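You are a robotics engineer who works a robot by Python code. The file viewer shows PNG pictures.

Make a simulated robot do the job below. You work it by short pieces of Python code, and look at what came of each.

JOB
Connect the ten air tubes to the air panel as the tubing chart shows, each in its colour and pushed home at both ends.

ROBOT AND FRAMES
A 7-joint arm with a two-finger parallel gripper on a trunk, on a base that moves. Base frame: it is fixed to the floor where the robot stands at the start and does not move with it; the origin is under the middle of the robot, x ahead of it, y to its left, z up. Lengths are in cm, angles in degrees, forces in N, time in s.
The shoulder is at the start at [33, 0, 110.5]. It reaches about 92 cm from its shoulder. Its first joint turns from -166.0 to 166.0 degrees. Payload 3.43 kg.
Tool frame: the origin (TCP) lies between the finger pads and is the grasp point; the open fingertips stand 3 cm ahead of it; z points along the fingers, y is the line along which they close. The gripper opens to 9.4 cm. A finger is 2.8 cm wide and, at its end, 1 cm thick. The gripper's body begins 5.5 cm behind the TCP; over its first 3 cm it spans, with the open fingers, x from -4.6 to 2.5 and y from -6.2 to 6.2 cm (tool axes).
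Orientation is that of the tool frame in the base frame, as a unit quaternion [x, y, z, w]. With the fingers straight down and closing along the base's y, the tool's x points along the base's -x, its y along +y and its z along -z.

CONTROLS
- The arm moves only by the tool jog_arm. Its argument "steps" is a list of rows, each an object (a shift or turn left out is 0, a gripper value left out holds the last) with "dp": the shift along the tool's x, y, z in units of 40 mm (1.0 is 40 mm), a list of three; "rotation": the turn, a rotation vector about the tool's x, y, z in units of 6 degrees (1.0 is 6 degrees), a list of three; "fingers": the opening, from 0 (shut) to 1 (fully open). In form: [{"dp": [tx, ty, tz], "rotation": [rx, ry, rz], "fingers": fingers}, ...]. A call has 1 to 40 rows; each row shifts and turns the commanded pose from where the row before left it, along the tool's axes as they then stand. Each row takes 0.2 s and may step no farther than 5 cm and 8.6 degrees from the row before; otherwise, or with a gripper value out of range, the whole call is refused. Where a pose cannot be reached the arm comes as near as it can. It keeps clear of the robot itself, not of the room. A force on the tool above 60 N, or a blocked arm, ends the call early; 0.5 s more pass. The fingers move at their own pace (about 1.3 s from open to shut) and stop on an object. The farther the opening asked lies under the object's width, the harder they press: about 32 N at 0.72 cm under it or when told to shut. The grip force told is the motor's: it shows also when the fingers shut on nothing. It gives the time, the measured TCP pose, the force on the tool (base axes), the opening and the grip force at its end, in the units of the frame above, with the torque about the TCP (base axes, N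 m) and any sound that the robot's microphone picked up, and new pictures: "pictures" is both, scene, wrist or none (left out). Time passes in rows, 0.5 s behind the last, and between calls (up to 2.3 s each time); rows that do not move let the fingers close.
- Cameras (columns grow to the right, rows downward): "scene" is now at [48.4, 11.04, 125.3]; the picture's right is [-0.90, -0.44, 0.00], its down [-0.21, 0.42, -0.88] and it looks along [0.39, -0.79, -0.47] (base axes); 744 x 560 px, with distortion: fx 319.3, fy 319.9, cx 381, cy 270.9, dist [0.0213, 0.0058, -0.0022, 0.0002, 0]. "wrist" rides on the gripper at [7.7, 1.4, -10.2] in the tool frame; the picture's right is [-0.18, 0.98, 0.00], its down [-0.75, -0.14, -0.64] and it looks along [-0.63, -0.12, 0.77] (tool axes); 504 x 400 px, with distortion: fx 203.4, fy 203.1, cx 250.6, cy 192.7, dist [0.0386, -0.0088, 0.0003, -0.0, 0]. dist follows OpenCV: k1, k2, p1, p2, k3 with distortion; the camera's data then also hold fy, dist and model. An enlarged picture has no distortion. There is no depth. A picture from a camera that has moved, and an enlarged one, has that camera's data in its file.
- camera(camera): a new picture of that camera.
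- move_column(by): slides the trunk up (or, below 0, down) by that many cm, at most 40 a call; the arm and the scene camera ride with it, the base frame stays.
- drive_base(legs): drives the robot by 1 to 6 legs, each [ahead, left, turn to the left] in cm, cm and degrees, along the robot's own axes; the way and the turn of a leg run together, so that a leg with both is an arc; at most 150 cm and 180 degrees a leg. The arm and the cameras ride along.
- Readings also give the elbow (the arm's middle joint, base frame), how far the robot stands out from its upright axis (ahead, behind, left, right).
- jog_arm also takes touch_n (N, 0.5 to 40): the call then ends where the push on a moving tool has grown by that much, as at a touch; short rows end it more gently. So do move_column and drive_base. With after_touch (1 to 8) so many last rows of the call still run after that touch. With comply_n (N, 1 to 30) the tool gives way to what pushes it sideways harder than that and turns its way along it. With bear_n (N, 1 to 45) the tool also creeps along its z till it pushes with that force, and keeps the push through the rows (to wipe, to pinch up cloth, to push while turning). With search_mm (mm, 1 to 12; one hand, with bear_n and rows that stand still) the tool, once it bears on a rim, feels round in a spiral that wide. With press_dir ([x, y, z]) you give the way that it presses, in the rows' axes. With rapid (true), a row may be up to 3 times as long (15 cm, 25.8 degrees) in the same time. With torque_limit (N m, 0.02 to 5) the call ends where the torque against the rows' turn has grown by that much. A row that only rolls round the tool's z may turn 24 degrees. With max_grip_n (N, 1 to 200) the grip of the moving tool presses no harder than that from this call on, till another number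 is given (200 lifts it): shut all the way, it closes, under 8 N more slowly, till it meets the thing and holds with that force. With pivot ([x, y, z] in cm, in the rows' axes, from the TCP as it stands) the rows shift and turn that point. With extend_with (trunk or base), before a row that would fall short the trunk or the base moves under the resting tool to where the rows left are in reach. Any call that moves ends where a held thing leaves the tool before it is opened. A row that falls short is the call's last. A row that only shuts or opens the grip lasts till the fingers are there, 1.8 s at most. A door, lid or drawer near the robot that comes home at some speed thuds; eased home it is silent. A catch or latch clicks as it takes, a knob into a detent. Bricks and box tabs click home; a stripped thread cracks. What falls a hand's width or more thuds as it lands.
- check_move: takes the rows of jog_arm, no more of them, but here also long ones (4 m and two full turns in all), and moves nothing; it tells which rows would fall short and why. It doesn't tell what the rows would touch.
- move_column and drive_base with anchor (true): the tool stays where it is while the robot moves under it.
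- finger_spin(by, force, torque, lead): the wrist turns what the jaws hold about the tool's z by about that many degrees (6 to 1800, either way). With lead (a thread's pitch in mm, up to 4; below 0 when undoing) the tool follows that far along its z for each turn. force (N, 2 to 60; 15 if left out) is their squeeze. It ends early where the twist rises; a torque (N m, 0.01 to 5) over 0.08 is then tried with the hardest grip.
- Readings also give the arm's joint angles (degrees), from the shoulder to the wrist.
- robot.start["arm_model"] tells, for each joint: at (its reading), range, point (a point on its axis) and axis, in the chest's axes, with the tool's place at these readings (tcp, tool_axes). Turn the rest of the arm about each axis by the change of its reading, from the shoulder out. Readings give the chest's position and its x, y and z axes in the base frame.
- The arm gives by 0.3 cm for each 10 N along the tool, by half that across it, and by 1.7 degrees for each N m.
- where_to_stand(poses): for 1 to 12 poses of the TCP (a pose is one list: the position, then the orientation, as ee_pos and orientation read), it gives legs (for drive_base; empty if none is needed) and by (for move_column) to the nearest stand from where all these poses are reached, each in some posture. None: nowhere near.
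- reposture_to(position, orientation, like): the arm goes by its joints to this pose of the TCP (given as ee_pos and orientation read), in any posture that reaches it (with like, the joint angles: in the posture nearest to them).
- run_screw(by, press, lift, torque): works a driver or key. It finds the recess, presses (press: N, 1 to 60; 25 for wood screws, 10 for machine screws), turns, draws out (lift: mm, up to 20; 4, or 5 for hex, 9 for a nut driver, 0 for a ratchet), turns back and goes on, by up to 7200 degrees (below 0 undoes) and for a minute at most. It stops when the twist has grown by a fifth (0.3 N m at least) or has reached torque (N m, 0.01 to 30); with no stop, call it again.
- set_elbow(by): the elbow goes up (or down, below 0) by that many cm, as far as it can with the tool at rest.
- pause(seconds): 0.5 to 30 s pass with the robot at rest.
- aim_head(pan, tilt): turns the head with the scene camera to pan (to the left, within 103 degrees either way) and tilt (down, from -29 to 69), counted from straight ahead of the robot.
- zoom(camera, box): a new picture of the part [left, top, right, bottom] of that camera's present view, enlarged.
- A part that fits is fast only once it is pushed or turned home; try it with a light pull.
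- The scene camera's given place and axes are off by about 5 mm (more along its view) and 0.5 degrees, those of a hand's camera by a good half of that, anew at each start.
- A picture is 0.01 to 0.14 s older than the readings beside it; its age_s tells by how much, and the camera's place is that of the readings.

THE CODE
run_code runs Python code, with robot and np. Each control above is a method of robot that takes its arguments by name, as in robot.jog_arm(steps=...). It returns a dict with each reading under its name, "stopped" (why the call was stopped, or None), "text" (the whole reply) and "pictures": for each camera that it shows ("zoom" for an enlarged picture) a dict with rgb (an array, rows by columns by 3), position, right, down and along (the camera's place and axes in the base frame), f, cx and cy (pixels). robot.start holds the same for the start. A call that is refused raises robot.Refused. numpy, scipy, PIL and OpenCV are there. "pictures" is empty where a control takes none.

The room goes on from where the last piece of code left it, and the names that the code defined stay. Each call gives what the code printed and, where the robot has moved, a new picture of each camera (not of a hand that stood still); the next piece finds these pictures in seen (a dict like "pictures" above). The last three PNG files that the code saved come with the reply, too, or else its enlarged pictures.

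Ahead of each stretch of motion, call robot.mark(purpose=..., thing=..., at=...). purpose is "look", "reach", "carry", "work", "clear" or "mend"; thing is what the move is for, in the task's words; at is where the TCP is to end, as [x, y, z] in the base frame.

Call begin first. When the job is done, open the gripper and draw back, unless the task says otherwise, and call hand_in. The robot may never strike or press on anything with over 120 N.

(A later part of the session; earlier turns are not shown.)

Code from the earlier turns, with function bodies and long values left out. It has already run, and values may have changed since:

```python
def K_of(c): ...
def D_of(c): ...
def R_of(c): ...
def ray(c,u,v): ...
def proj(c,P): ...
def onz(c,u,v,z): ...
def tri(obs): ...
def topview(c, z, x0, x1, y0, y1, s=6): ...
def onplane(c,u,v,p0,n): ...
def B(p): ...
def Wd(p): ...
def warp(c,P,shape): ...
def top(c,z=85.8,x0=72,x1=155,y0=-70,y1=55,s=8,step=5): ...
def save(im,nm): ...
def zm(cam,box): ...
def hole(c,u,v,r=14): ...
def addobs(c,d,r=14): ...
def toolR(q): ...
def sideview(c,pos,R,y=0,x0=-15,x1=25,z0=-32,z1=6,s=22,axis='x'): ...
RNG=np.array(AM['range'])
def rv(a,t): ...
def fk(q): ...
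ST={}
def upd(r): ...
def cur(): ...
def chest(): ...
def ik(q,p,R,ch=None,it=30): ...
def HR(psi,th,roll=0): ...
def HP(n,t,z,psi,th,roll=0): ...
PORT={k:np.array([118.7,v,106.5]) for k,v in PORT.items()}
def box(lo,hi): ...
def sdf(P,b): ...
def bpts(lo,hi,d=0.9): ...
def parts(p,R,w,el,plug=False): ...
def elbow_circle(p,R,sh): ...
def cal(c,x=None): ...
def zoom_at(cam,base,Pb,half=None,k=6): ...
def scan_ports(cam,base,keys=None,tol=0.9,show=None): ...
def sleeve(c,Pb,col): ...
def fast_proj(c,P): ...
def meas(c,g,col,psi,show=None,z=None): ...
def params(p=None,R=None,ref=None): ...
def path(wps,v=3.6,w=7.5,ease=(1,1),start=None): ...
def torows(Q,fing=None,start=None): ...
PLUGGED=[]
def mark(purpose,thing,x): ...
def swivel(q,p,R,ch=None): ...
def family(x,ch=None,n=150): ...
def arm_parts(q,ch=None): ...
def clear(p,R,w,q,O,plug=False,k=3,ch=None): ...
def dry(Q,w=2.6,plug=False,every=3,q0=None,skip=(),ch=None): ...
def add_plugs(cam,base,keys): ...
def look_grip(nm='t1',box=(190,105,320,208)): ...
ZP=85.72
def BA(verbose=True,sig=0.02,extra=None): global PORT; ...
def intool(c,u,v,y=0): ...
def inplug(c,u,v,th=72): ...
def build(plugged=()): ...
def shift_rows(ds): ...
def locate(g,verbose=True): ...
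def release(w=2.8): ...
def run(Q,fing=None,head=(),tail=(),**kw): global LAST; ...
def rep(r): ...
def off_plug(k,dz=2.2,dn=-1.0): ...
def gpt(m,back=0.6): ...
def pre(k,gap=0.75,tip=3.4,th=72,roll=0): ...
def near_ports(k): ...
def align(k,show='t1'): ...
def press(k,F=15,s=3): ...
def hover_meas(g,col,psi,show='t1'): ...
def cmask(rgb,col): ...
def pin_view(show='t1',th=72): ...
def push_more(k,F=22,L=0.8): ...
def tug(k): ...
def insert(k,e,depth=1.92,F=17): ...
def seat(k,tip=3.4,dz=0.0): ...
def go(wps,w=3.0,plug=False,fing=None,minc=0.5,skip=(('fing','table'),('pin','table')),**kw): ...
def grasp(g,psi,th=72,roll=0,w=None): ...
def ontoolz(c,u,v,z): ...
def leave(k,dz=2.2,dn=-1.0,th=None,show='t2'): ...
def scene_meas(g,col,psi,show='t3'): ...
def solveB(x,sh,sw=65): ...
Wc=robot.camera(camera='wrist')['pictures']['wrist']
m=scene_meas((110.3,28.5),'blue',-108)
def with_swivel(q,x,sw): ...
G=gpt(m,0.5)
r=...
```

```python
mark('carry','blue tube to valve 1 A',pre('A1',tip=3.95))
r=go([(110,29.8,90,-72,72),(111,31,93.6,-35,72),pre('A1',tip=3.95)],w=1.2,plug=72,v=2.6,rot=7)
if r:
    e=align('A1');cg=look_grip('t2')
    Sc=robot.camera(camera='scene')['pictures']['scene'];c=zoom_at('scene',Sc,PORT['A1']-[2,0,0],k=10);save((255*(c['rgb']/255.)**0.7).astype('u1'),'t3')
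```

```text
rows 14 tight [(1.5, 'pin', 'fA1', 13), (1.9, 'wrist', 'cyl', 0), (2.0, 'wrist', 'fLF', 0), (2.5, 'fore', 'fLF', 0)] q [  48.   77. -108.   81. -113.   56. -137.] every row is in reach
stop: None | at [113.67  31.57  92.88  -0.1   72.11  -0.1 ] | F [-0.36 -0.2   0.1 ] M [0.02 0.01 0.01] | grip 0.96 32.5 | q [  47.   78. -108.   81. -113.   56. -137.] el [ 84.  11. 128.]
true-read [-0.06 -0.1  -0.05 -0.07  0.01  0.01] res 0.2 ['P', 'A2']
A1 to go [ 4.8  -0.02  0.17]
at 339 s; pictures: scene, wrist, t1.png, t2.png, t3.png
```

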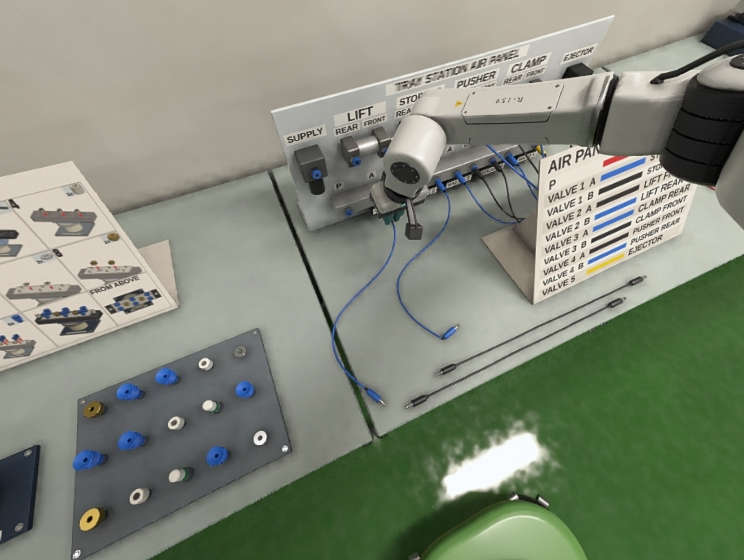

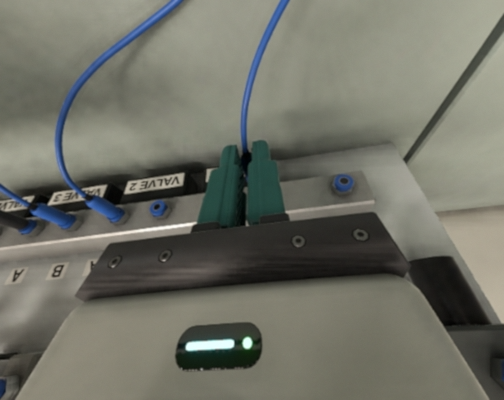

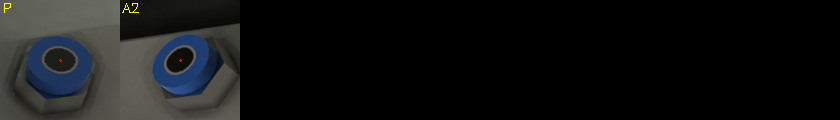

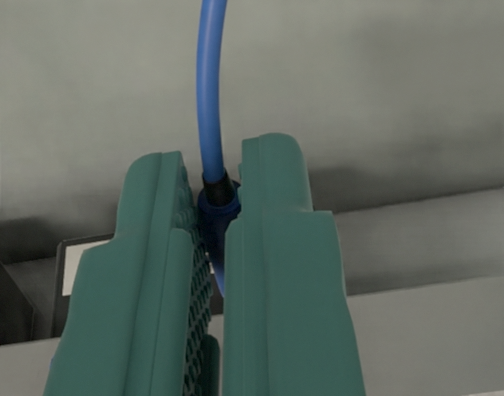

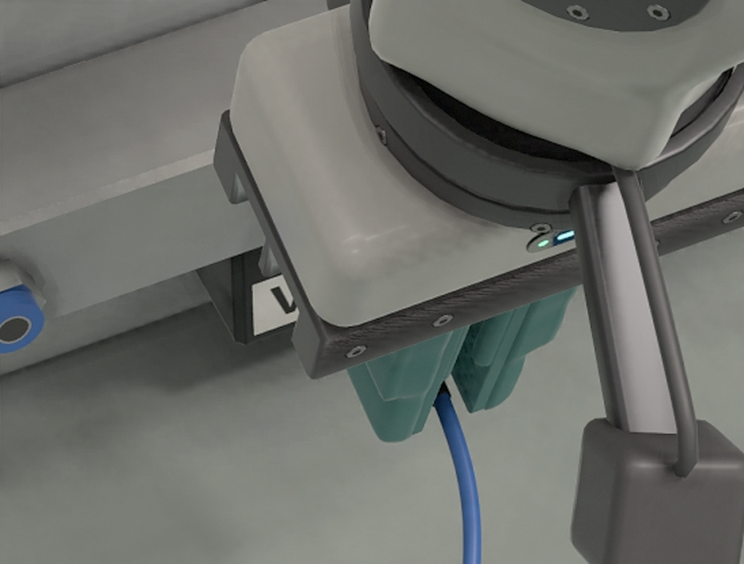

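```python
if seat('A1',3.95): leave('A1',th=72)
Sc=robot.camera(camera='scene')['pictures']['scene']
c=zm('scene',[320,160,660,416]);save(top(cal(c),ZP,74,126,-18,62,s=12,step=5),'t1')
m=scene_meas((80.9,-11.6),'black',-90)
```

```text
true-read [-0.07 -0.1  -0.04 -0.04  0.01 -0.  ] res 0.1 ['P', 'A2']
A1 to go [ 4.81 -0.02  0.16]
   by reading [ 4.74 -0.12  0.12]
stop: stopped in row 10: the force on the tool changed by as much as was ask | at [115.88  31.53  93.06  -0.34  72.78  -0.16] | F [-3.17  0.57 -0.4 ] M [-0.04  0.12 -0.02] | grip 0.96 32.1 | q [  45.   77. -107.   75. -110.   56. -141.] el [ 85.  13. 128.]
   ['heard: snap']
   G-port [-2.52  0.09  0.06]
   light pull: holds -0.01 [-0.18 -0.47 -1.2 ]
stop: None | at [114.68  31.4   95.21   0.01  71.88  -0.09] | F [ 0.39  0.11 -0.5 ] M [-0.02  0.    0.01] | grip 2.8 0.2 | q [  47.   80. -107.   81. -111.   57. -138.] el [ 84.  11. 130.]
scene plug [ 80.77 -11.33 -91.2    4.28   1.1 ]
at 345 s; pictures: scene, wrist, t2.png, t1.png, t3.png
```

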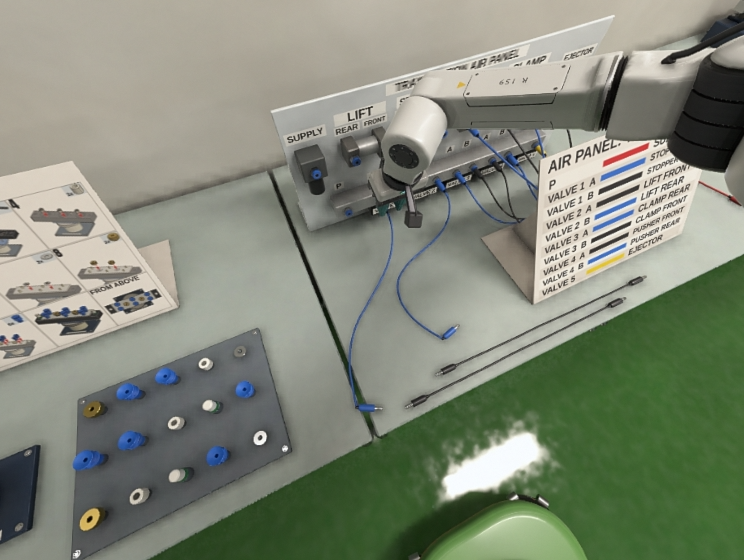

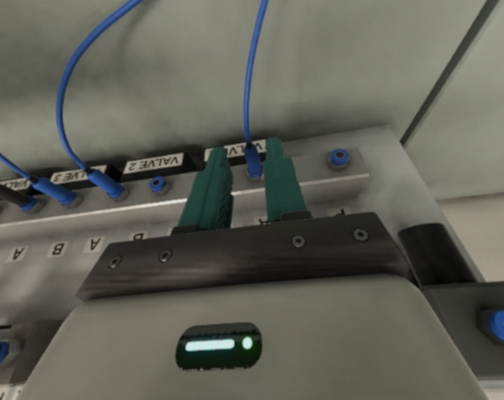

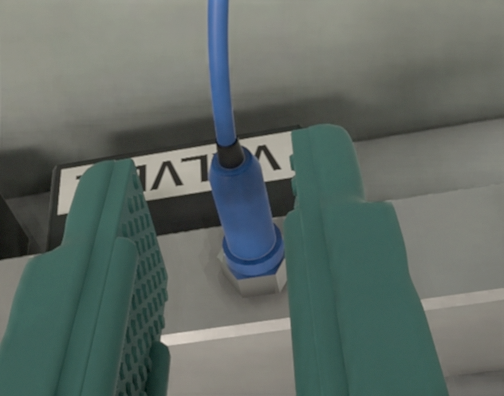

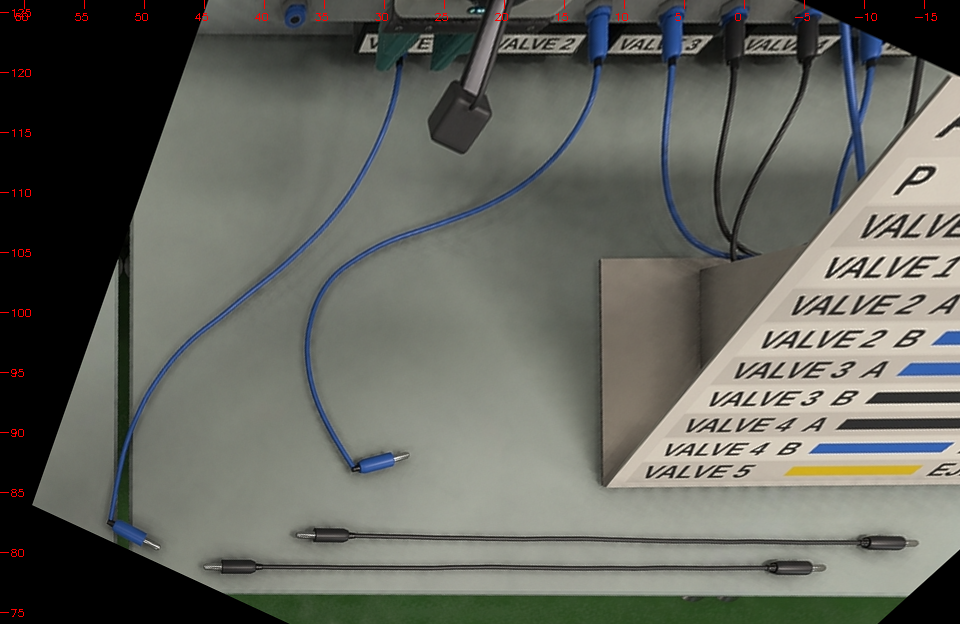

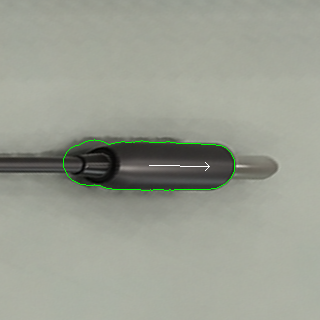

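```python
CUR='black tube'
mark('reach','black tube for valve 2 A',(80.8,-11,ZP,-91,72))
r=go([(110,29,99,-8,72),(93,23,101,-48,72),(81,10,97,-85,72),(80.6,-6,91.5,-90,72),(80.8,-11,89.3,-91,72)],w=2.6,minc=1.5,fing={3:2.4})
if r: m=hover_meas((80.8,-11.5),'black',-90)
```

```text
rows 21 tight [(2.7, 'fing', 'plugA1', 0), (3.0, 'box', 'fLF', 0), (3.6, 'box', 'fLR', 0), (3.8, 'fing', 'chart', 20)] q [ 100.   81. -119.   86. -118.   59.  -89.] every row is in reach
stop: None | at [ 80.72 -11.06  89.16 -90.86  72.26   0.09] | F [-0.03  0.1   0.3 ] M [0.04 0.   0.01] | grip 2.36 0.0 | q [ 100.   81. -119.   85. -118.   59.  -90.] el [ 53.  -1. 130.]
plug [ 80.83 -10.69 -92.82   6.24   1.16]
at 350 s; pictures: scene, wrist, t1.png
```

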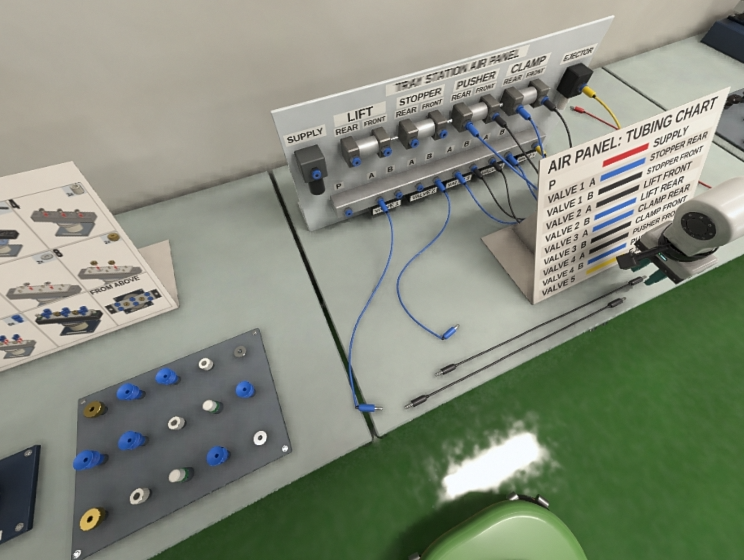

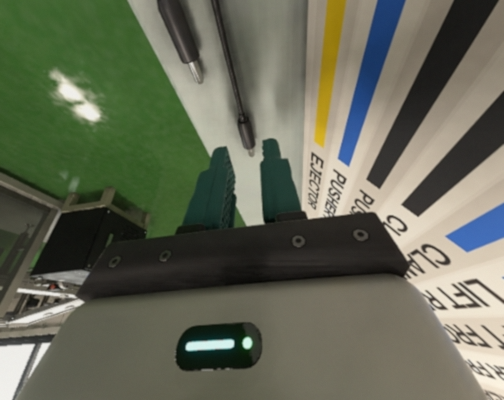

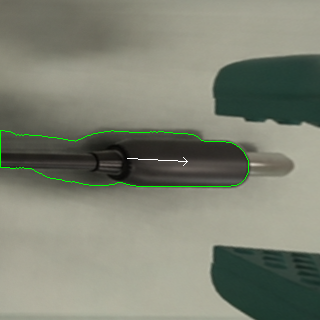

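```python
r=grasp((80.72,-11.4),-91);cg=look_grip('t2')
if 0.9<ST['grip_width']<1.2:
    mark('carry','black tube to valve 2 A',pre('A2'))
    r=go([(81.2,-9,97,-90,72),(83,1,111,-85,72),(89,13,118,-68,72),(100,18.5,115,-38,72),(109.5,20.5,102,-10,72),(113,21.3,95,-1,72),pre('A2')],w=1.2,plug=72,v=3.0)
    if r: e=align('A2');cg=look_grip('t3')
```

```text
stop: None | at [ 80.93 -11.33  85.67 -91.06  71.74   0.02] | F [-0.62  0.35  1.3 ] M [-0.02 -0.01  0.  ] | grip 1.04 31.5 | q [  99.   77. -120.   80. -121.   57.  -90.] el [ 55.  -0. 127.]
   ['mean force: [-0.3, 0.13, 1.4]', 'a touch in row 6; it went on from row 7']
rows 30 tight [(1.0, 'pin', 'fA2', 29), (2.2, 'pin', 'manifold', 29), (2.4, 'fing', 'plugB2', 28), (2.8, 'fing', 'fA2', 29)] q [  56.   78. -109.   75. -106.   52. -153.] every row is in reach
stop: None | at [114.06  21.4   92.94  -0.11  71.75  -0.05] | F [ 0.1   0.03 -0.9 ] M [-0.03 -0.02 -0.01] | grip 1.04 32.1 | q [  56.   79. -110.   75. -105.   51. -153.] el [ 80.   7. 129.]
true-read [-0.09  0.01 -0.05  0.03  0.01  0.01] res 0.2 ['P', 'B1']
A2 to go [4.39 0.03 0.11]
at 360 s; pictures: scene, wrist, t2.png, t1.png, t3.png
```

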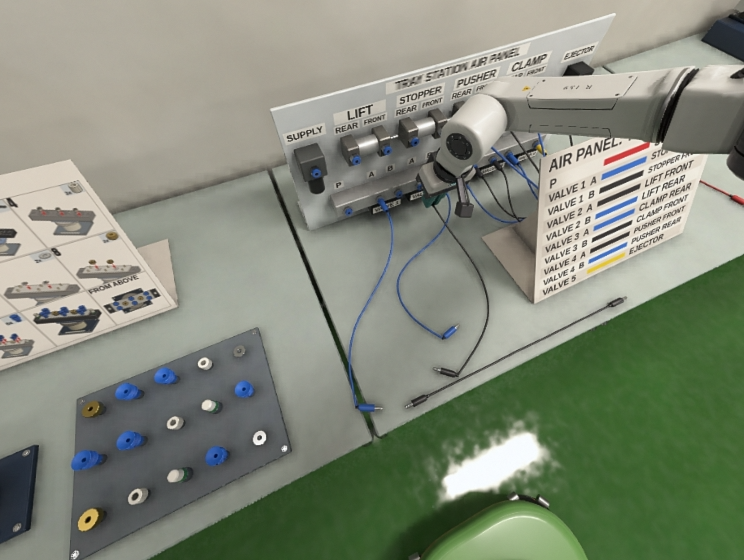

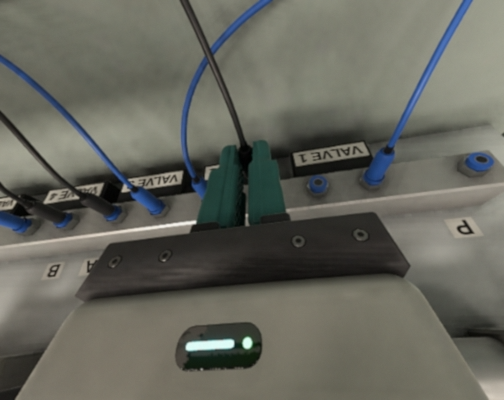

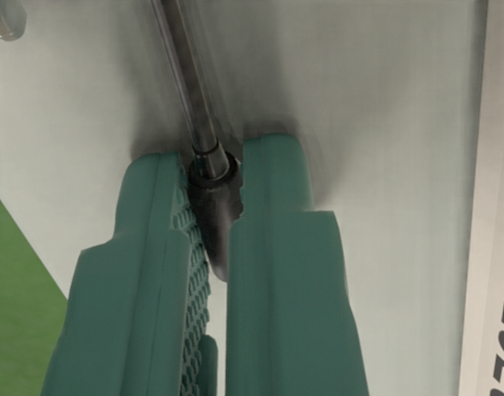

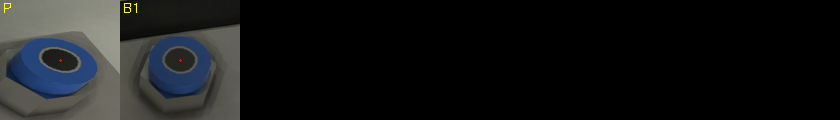

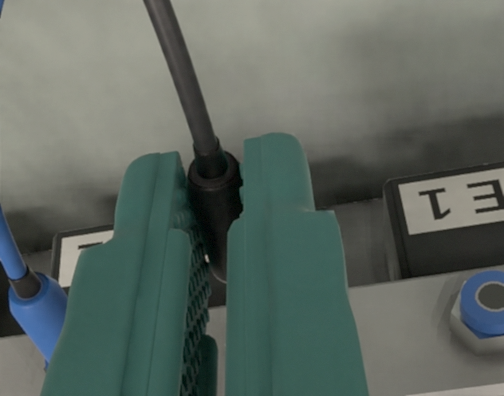

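```python
if seat('A2',3.1):
    leave('A2',th=72)
    mark('reach','black tube for valve 1 B',(78.7,-3.6,ZP,-90,72))
    r=go([(110,22,99,-8,72),(93,21,101,-48,72),(80,11,97,-85,72),(78.7,0,91.5,-90,72),(78.7,-3.6,89.3,-91,72)],w=2.6,minc=1.2,fing={3:2.6})
    if r: m=hover_meas((78.7,-4),'black',-90)
```

```text
true-read [-0.09  0.01 -0.05  0.03  0.01  0.01] res 0.2 ['P', 'B1']
A2 to go [4.39 0.03 0.11]
   by reading [4.3  0.04 0.05]
stop: stopped in row 12: the force on the tool changed by as much as was ask | at [116.76  21.57  93.11   0.02  72.46  -0.05] | F [-4.97  0.7   1.1 ] M [ 0.    0.1  -0.04] | grip 1.04 31.9 | q [  52.   78. -109.   68. -102.   52. -157.] el [ 82.   9. 128.]
   ['heard: snap']
   G-port [-1.6   0.14  0.12]
   light pull: holds -0.0 [ 1.23  3.04 -0.6 ]
stop: None | at [115.76  21.7   95.22  -0.26  71.82   0.43] | F [ 0.44 -0.09 -0.2 ] M [ 0.02  0.01 -0.02] | grip 2.75 0.1 | q [  54.   81. -109.   73. -102.   53. -154.] el [ 81.   8. 130.]
rows 19 tight [(2.0, 'box', 'fSR', 0), (2.2, 'box', 'fSF', 0), (2.4, 'fing', 'plugA2', 0), (3.2, 'box', 'cyl', 0)] q [ 101.   84. -124.  101. -124.   62.  -73.] every row is in reach
stop: None | at [ 78.48  -3.58  89.45 -90.86  72.26   0.09] | F [-0.19 -0.05 -0.4 ] M [-0.01 -0.02 -0.01] | grip 2.65 0.0 | q [ 102.   84. -123.  101. -124.   62.  -74.] el [ 52.  -1. 131.]
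plug [ 78.7   -3.36 -88.81   4.38   0.98]
at 370 s; pictures: scene, wrist, t2.png, t1.png
```

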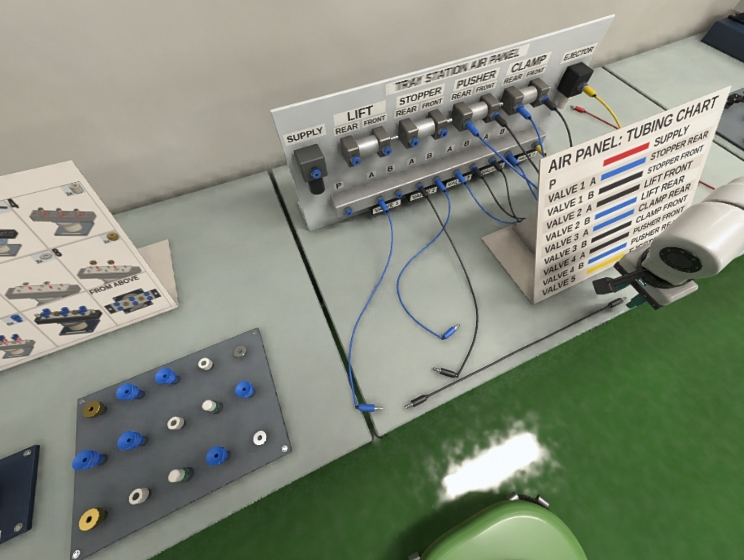

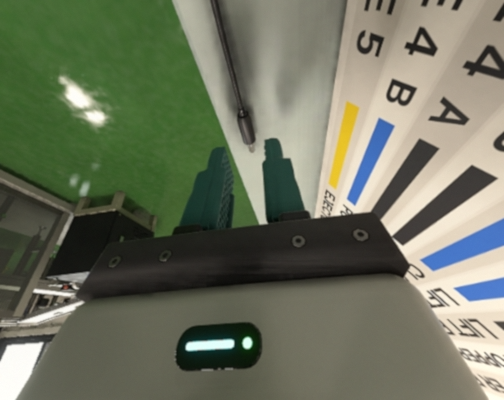

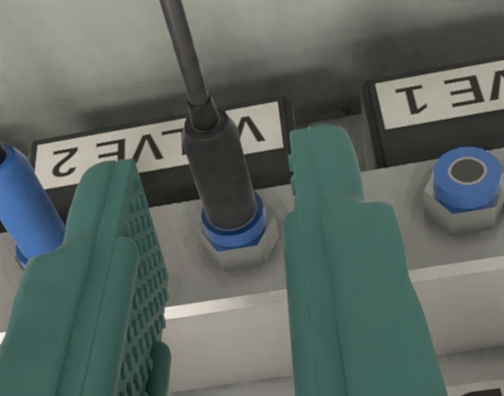

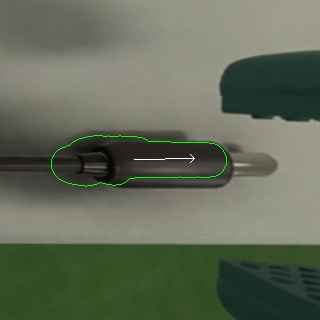

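```python
r=grasp((78.65,-3.4),-90);cg=look_grip('t2')
if 0.9<ST['grip_width']<1.2:
    mark('carry','black tube to valve 1 B',pre('B1'))
    r=go([(79.5,-1,97,-90,72),(82,9,111,-85,72),(90,24,121,-65,72),(99,34,123,-38,72),(107,35.5,120,-15,72),(111,29.5,104,-3,72),(113.3,26.9,95.2,0,72),pre('B1')],w=1.2,plug=72,v=3.0)
    if r: e=align('B1');cg=look_grip('t3')
```

```text
stop: None | at [ 78.85  -3.4   85.63 -90.4   71.75  -0.08] | F [-0.3   0.33  1.8 ] M [-0.03 -0.04  0.  ] | grip 1.05 32.4 | q [ 100.   80. -126.   97. -128.   60.  -74.] el [ 54.  -1. 129.]
   ['mean force: [1.23, -0.5, 1.5]', 'a touch in row 8; it went on from row 9']
rows 36 tight [(1.0, 'pin', 'fB1', 35), (2.2, 'pin', 'manifold', 35), (2.4, 'fing', 'plugA1', 34), (2.8, 'fing', 'fB1', 35)] q [  51.   78. -109.   78. -109.   54. -145.] every row is in reach
stop: None | at [114.22  26.85  92.95  -0.09  72.23  -0.01] | F [-0.15  0.17 -0.7 ] M [-0.01  0.02  0.  ] | grip 1.05 32.2 | q [  51.   78. -109.   78. -109.   54. -144.] el [ 82.   9. 129.]
true-read [ 0.01 -0.11 -0.08 -0.03  0.01 -0.02] res 0.1 ['P']
B1 to go [4.16 0.11 0.12]
at 382 s; pictures: scene, wrist, t2.png, t1.png, t3.png
```

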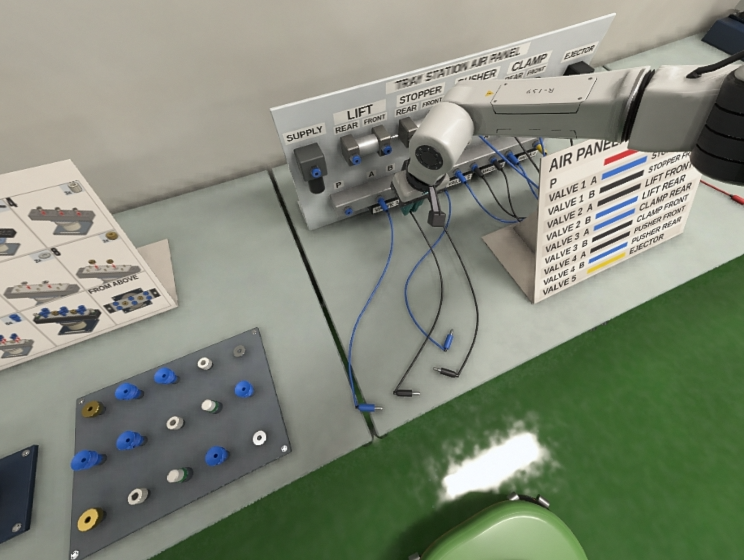

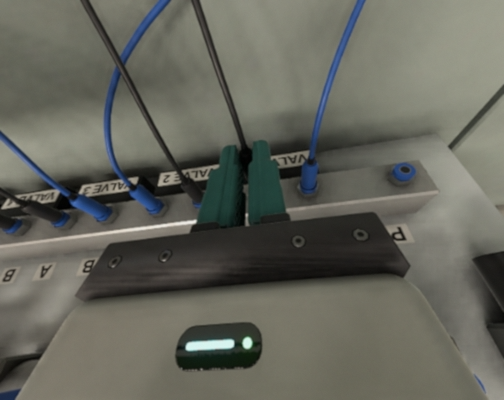

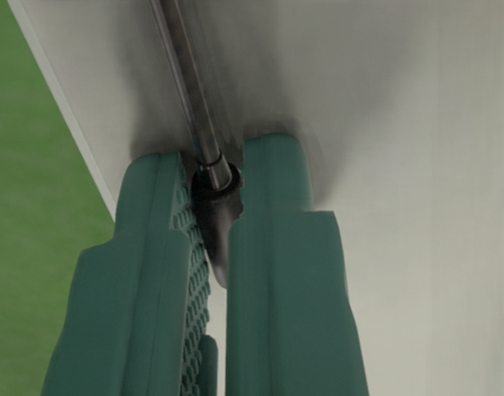

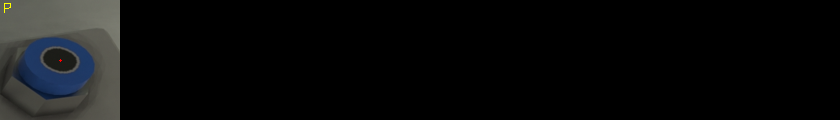

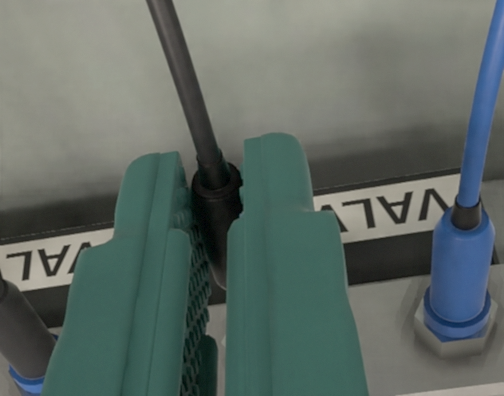

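```python
if seat('B1',3.45): leave('B1',th=72)
c=zm('scene',[320,190,640,431]);save(top(cal(c),ZP,74,126,5,62,s=16,step=5),'t1')
c=zm('scene',[345,320,485,425]);save(top(cal(c),ZP,74,96,24,56,s=28,step=2),'t3')
```

```text
true-read [ 0.01 -0.11 -0.08 -0.03  0.01 -0.02] res 0.1 ['P']
B1 to go [4.16 0.11 0.12]
   by reading [ 4.17 -0.    0.04]
stop: stopped in row 11: the force on the tool changed by as much as was ask | at [116.39  26.91  93.05  -0.24  72.43  -0.24] | F [-2.84 -0.99 -0.1 ] M [-0.09  0.09 -0.05] | grip 1.05 32.0 | q [  48.   78. -108.   72. -106.   54. -148.] el [ 84.  11. 129.]
   ['heard: snap']
   G-port [-2.    0.07  0.06]
   light pull: holds -0.0 [-0.93 -0.78 -1.2 ]
stop: None | at [115.34  26.81  95.34   0.14  71.89   0.  ] | F [-0.94 -0.36  0.8 ] M [0.   0.02 0.  ] | grip 2.83 0.0 | q [  50.   81. -108.   78. -106.   55. -146.] el [ 83.   9. 130.]
at 387 s; pictures: scene, wrist, t2.png, t1.png, t3.png
```

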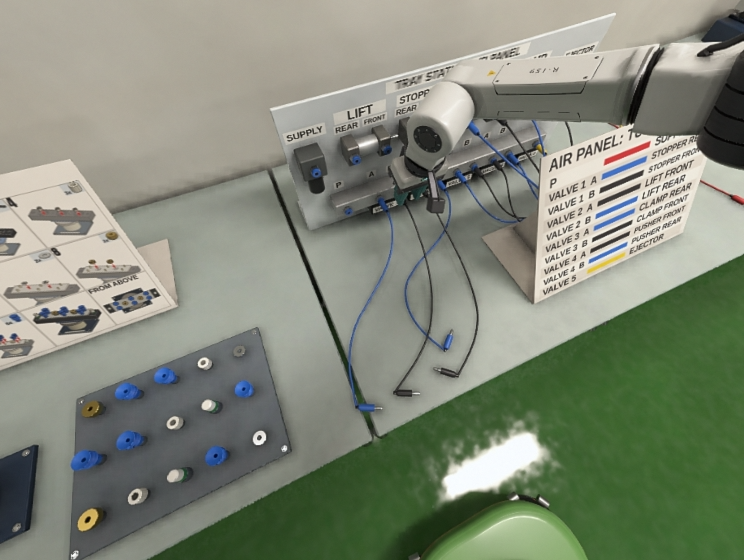

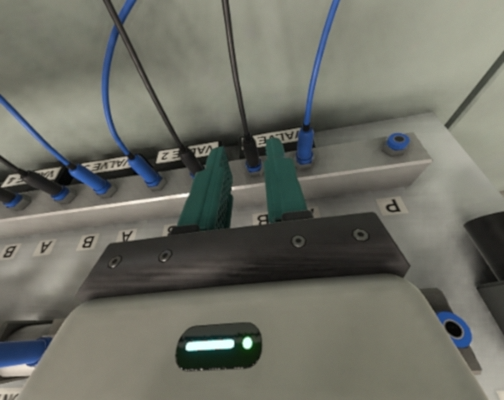

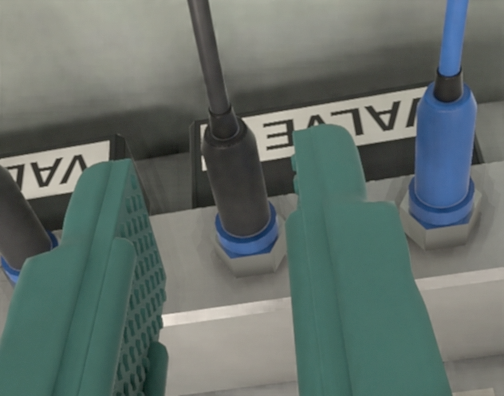

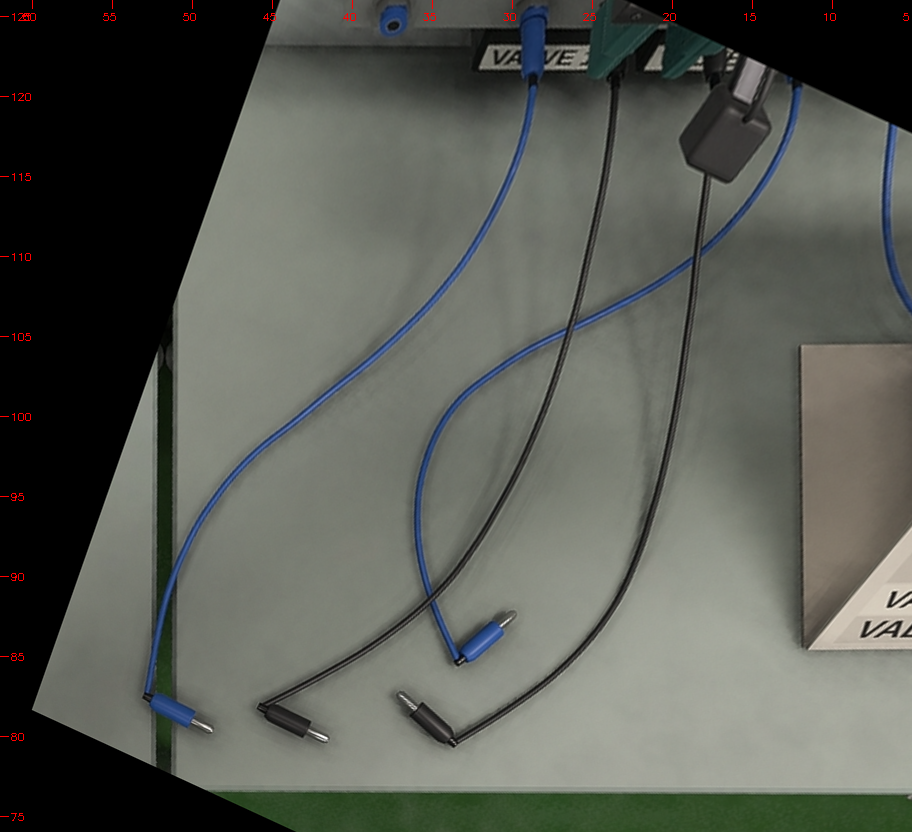

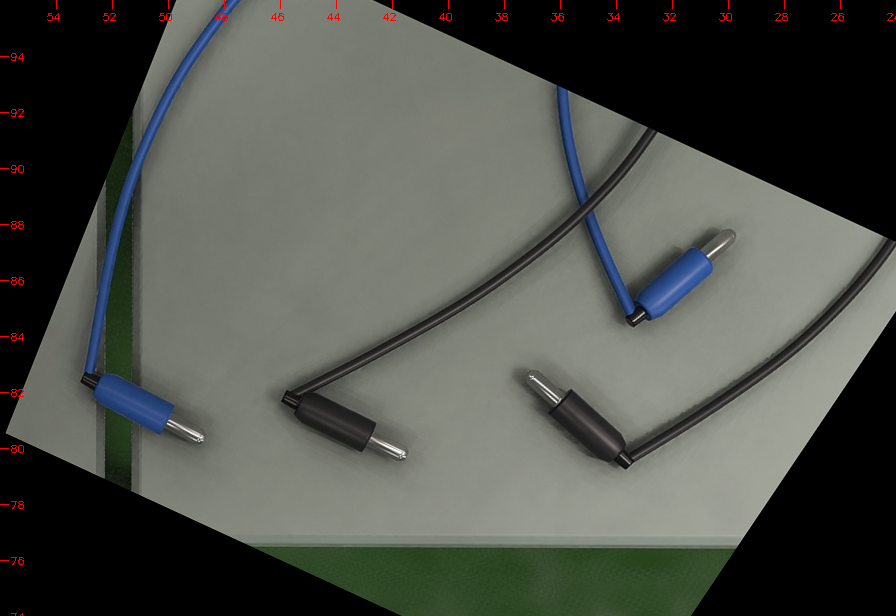

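```python
mark('reach','free end of the black tube from valve 1 B',(81.17,44.36,ZP,-116,90))
r=go([(110,29,99,-10,74),(93,39,97,-70,84),(81.17,44.36,88.5,-116,90)],w=2.4,minc=1.0,fing={3:2.2})
if r:
    c=zoom_at('wrist',robot.camera(camera='wrist')['pictures']['wrist'],[81,44,ZP],k=3);save(top(cal(c),ZP,76,87,38,50,s=50,step=1),'t1')
```

```text
rows 18 tight [(2.3, 'box', 'fLF', 0), (2.5, 'box', 'fSR', 0), (2.6, 'fing', 'plugB1', 0), (2.9, 'fing', 'plugA1', 0)] q [  58.   56. -117.  123. -133.   89.    9.] every row is in reach
stop: None | at [  81.26   44.37   88.31 -116.34   89.94   -0.15] | F [ 0.39 -1.03  0.1 ] M [ 0.02 -0.01  0.01] | grip 2.14 0.0 | q [  59.   54. -118.  122. -134.   89.    8.] el [ 75.  12. 115.]
at 392 s; pictures: scene, wrist, t1.png
```

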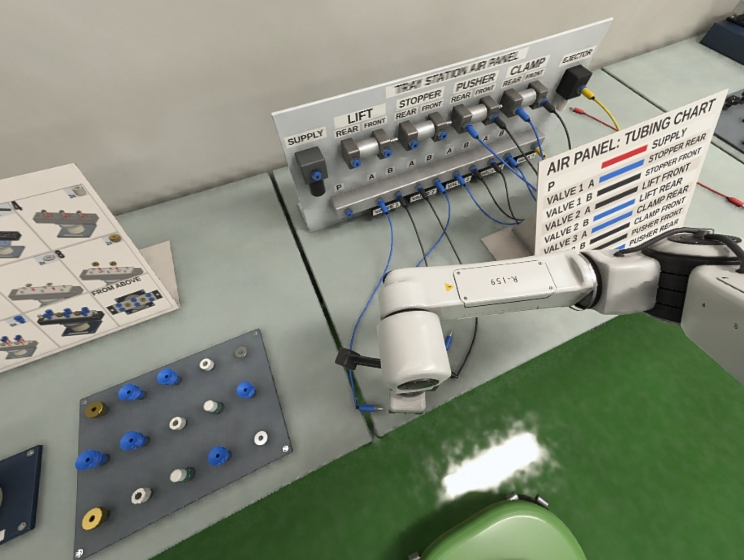

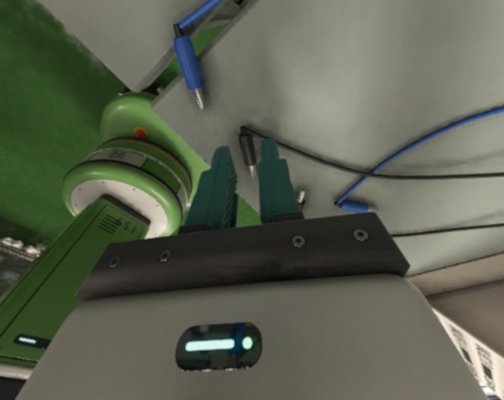

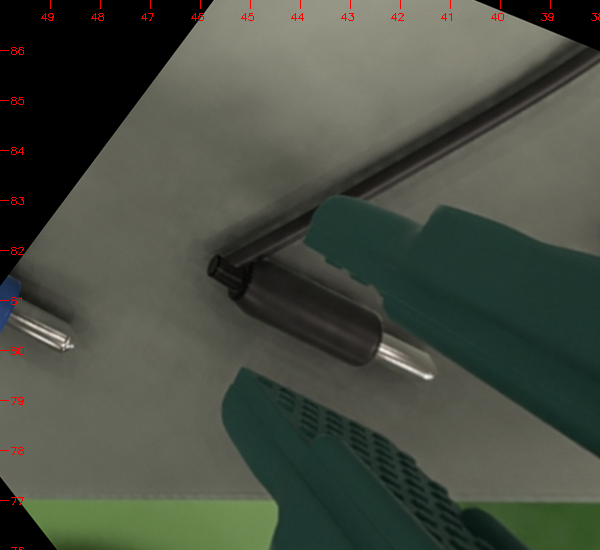

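```python
def dirv(p): return np.array([np.cos(np.radians(p)),np.sin(np.radians(p))])
Bt=np.array([81.75,45.75])
def at_s(Bt,s,psi,z,th=90): return (*(Bt+s*dirv(psi)),z,psi,th,0)
Q=np.array([at_s(Bt,3.3,-117,z) for z in(87.2,86.2,85.7,85.47)]+[at_s(Bt,3.3,p,85.47) for p in(-120,-127,-134,-141,-148,-155,-162,-168,-172)]+[at_s(Bt,3.3,-167,85.47)])
print(robot.check_move(steps=torows(Q))['text']);dry(Q,w=2.2,every=0,skip=[('fing','table')])
mark('work','swing the black plug straight',Q[-1])
r=run(Q,touch_n=5)
c=zoom_at('wrist',robot.camera(camera='wrist')['pictures']['wrist'],[80,45,ZP],k=3);save(top(cal(c),ZP,75,86,39,51,s=50,step=1),'t1');cg=look_grip('t2',box=(175,75,335,202))
```

```text
every row is in reach
n 14 tight: [(8.6, 'body', 'table', 3)]
stop: None | at [  78.47   44.94   85.55 -167.14   89.89    0.12] | F [-0.28 -0.49 -0.5 ] M [-0.    0.05  0.02] | grip 2.14 0.0 | q [  69.   45. -123.  122. -143.   93.   52.] el [ 68.  13. 110.]
at 396 s; pictures: scene, wrist, t1.png, t2.png
```

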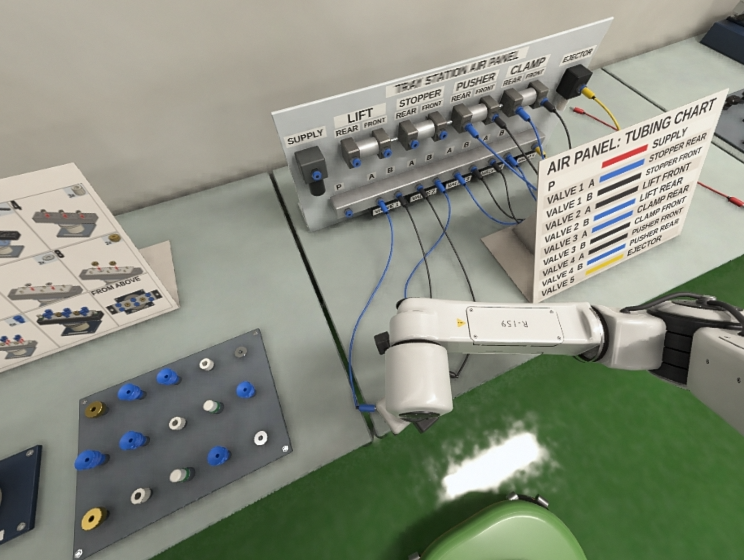

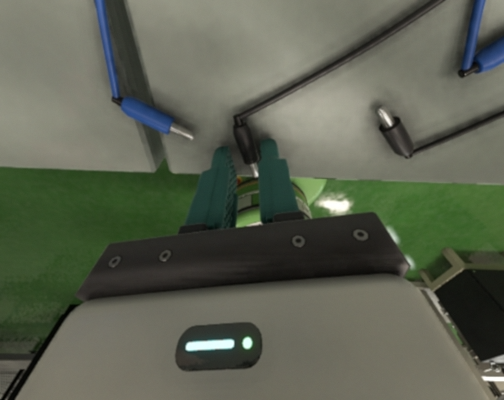

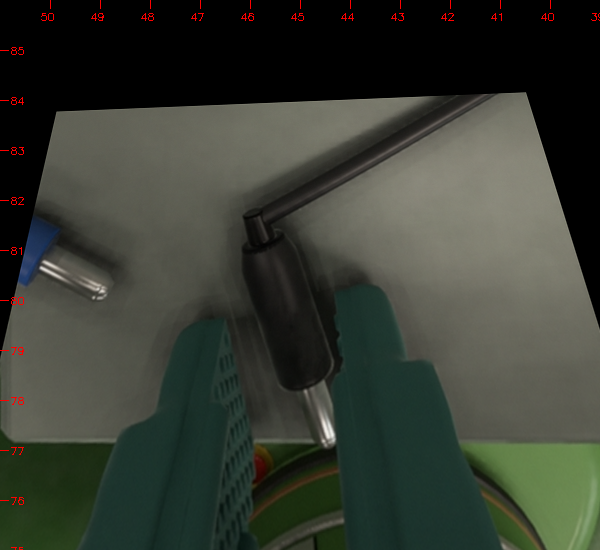

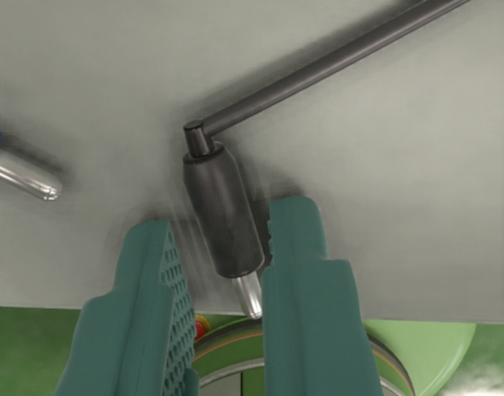

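```python
Bt=np.array([81.75,45.95])
Q=np.array([at_s(Bt,2.6,-163,85.5),at_s(Bt,1.75,-162,85.5)]+[at_s(Bt,1.75,-162,z) for z in(85.35,85.2,85.05)])
mark('reach','free end of the black tube from valve 1 B',Q[-2])
r=run(Q,tail=[{'fingers':0.0},{},{}],touch_n=3,after_touch=3);cg=look_grip('t2')
x=np.array(pre('SF',tip=3.15,th=90));x[2]-=0.36
go([(81,44,93,-155,90),(88,36,106,-115,90),(100,25,112,-60,90),(110,19,109,-15,90),x],w=1.2,plug=90,v=3.0,test=True)
```

```text
stop: None | at [  80.14   45.47   85.19 -161.98   90.      0.11] | F [ 0.11 -0.39  1.6 ] M [-0.01 -0.    0.01] | grip 0.97 31.9 | q [  66.   46. -120.  120. -142.   92.   47.] el [ 70.  14. 110.]
   ['mean force: [-0.14, -0.23, 1.52]', 'a touch in row 5; it went on from row 6']
rows 26 tight [(0.7, 'pin', 'fSF', 25), (1.9, 'pin', 'cyl', 25), (2.5, 'fing', 'fSF', 25), (3.6, 'fing', 'plugPR', 25)] q [  51.   81.  -90.   61.  -98.   86. -170.] every row is in reach
NOT RUN
at 399 s; pictures: scene, wrist, t2.png
```

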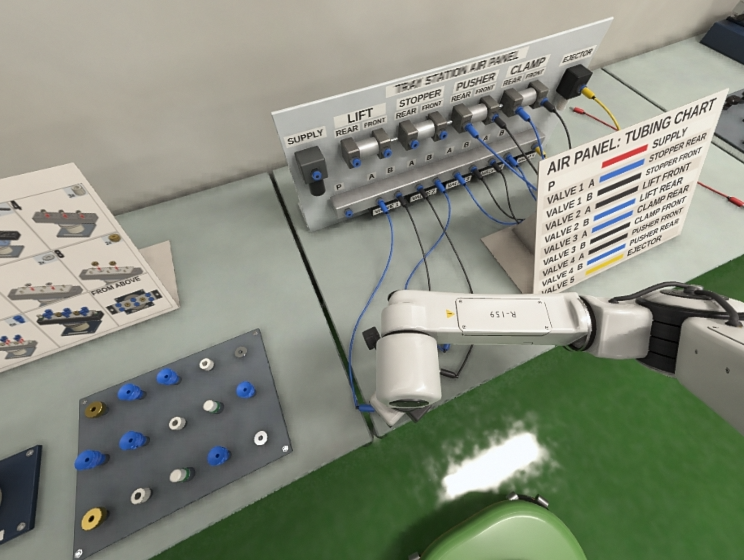

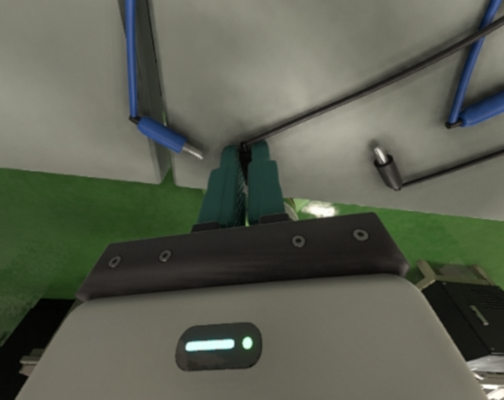

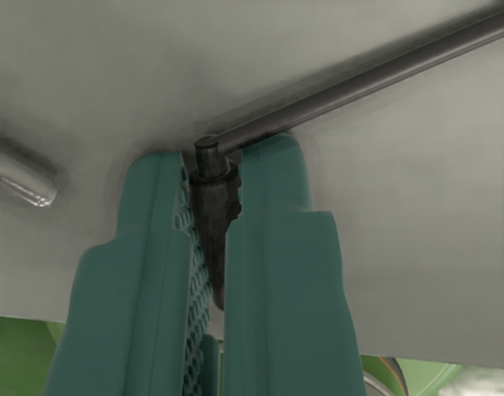

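```python
mark('carry','black tube to stopper front',x)
r=go([(81.5,45,92,-158,90),(87,44,103,-120,90)],w=1.2,plug=90,v=3.0)
r=upd(robot.drive_base(legs=[[0,-17,0]]));rep(r);print(chest()[0])
x=np.array(pre('SF',tip=3.4,th=90));x[2]-=0.36
go([(97,23,111,-70,90),(109,19,109.5,-18,90),x],w=1.2,plug=90,v=3.0,test=True);cg=look_grip('t2')
```

```text
rows 10 tight [] q [  51.   63.  -94.  126. -115.  103.   13.] every row is in reach
stop: None | at [  87.07   43.97  103.04 -119.73   90.     -0.  ] | F [ 0.07  0.12 -0.1 ] M [-0.03  0.   -0.01] | grip 0.97 32.3 | q [  50.   70.  -98.  126. -111.   95.   16.] el [ 82.  11. 125.]
stop: None | at [  87.1    26.73  103.15 -119.83   90.      0.  ] | F [-0.48  0.59 -0.2 ] M [-0.    0.01  0.  ] | grip 0.97 32.2 | q [  50.   70.  -98.  126. -111.   96.   17.] el [ 82.  -6. 125.]
[ 56.89  18.18 137.63]
rows 18 tight [(0.9, 'pin', 'fSF', 17), (2.2, 'pin', 'cyl', 17), (2.8, 'fing', 'fSF', 17), (3.6, 'fing', 'plugPR', 17)] q [  39.   82.  -92.   70.  -97.   85. -148.] every row is in reach
NOT RUN
at 403 s; pictures: scene, wrist, t2.png
```

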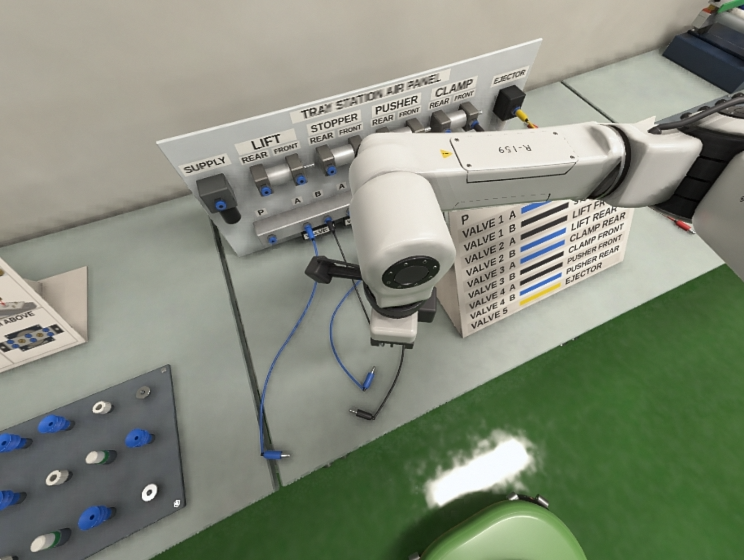

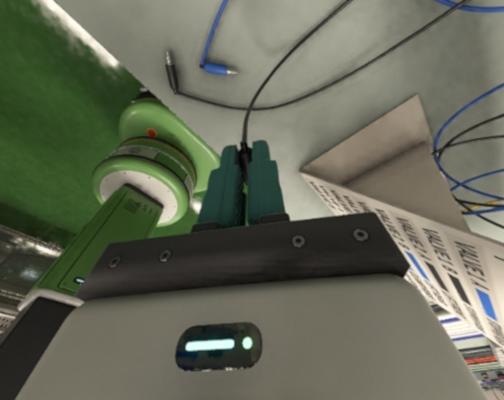

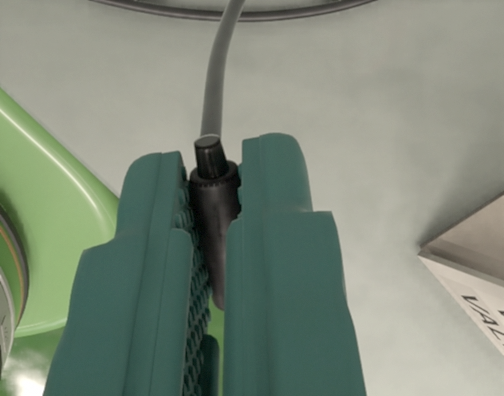

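```python
x=np.array(pre('SF',tip=3.4,th=90));x[2]-=0.33
r=go([(97,23,111,-70,90),(109,19,109.5,-18,90),x],w=1.2,plug=90,v=3.0)
if r:
    e=align('SF');cg=look_grip('t2')
    print('rear',ontoolz(cg,213,173,2.45))
```

```text
rows 18 tight [(0.9, 'pin', 'fSF', 17), (2.2, 'pin', 'cyl', 17), (2.8, 'fing', 'fSF', 17), (3.6, 'fing', 'plugPR', 17)] q [  39.   82.  -92.   70.  -97.   85. -148.] every row is in reach
stop: None | at [114.02  17.9  105.56  -0.02  89.84  -0.33] | F [ 0.81 -0.29  1.  ] M [-0.03  0.    0.03] | grip 0.97 31.8 | q [  39.   83.  -93.   71.  -96.   85. -147.] el [ 88.  -2. 132.]
true-read [-0.05 -0.07  0.01  0.03 -0.    0.01] res 0.4 ['LF', 'SR']
SF to go [ 4.4  -0.09  0.42]
rear [ 0.76 -0.05  2.45]
at 408 s; pictures: scene, wrist, t1.png, t2.png
```

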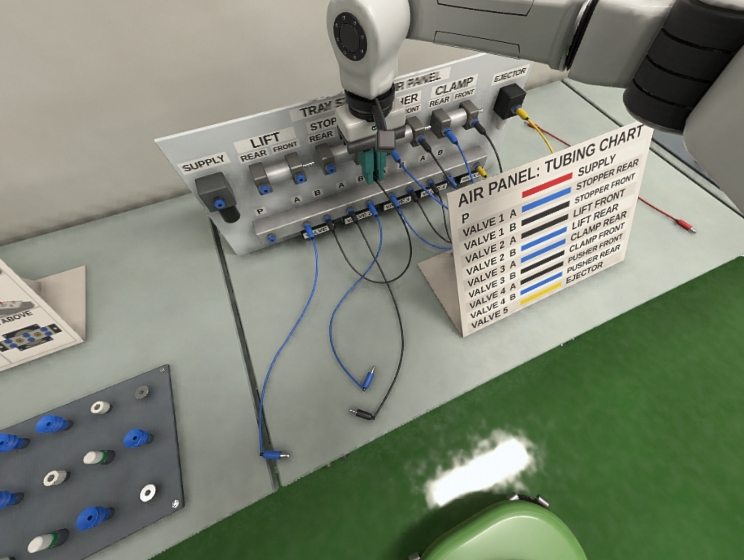

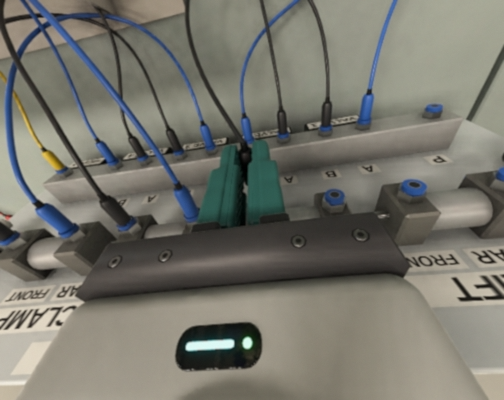

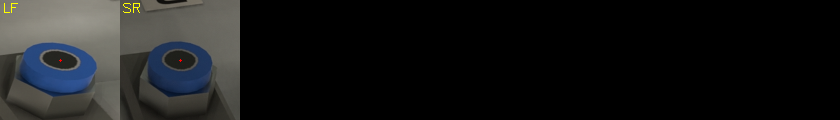

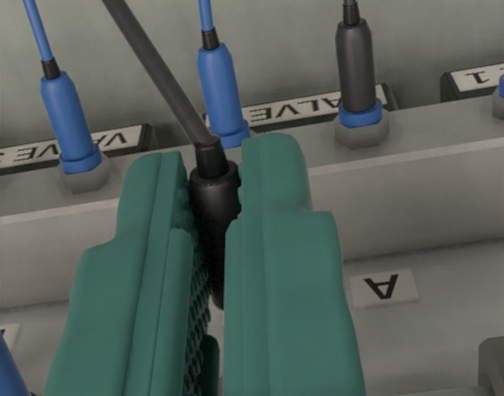

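```python
print(params())
ok=seat('SF',3.5,dz=-0.33)
print(ok)
if ok: leave('SF',th=90)
print(PLUGGED)
```

```text
[114.02  17.9  105.56  -0.02  89.84  -0.33]
true-read [-0.05 -0.07  0.01  0.03 -0.    0.01] res 0.4 ['LF', 'SR']
SF to go [ 4.4  -0.09  0.42]
   by reading [ 4.34 -0.16  0.11]
stop: stopped in row 11: the force on the tool changed by as much as was ask | at [116.54  17.89 105.59   0.21  90.33  -0.16] | F [-3.3  -0.81  0.7 ] M [-0.05  0.09  0.  ] | grip 0.97 32.2 | q [  35.   83.  -93.   63.  -95.   85. -152.] el [ 89.  -0. 132.]
   ['heard: snap']
   G-port [-1.82  0.15 -0.41]
   light pull: holds -0.0 [-1.45 -0.4  -2.2 ]
True
stop: None | at [115.42  17.72 107.93  -0.01  89.66   0.05] | F [0.74 0.31 0.2 ] M [-0.02 -0.01  0.02] | grip 2.81 0.0 | q [  38.   85.  -92.   68.  -94.   86. -150.] el [ 88.  -1. 134.]
['B3', 'A3', 'B4', 'A4', 'PF', 'PR', 'CR', 'CF', 'V5', 'EJ', 'B2', 'A1', 'A2', 'B1', 'SF']
at 413 s; pictures: scene, wrist, t1.png, t2.png
```

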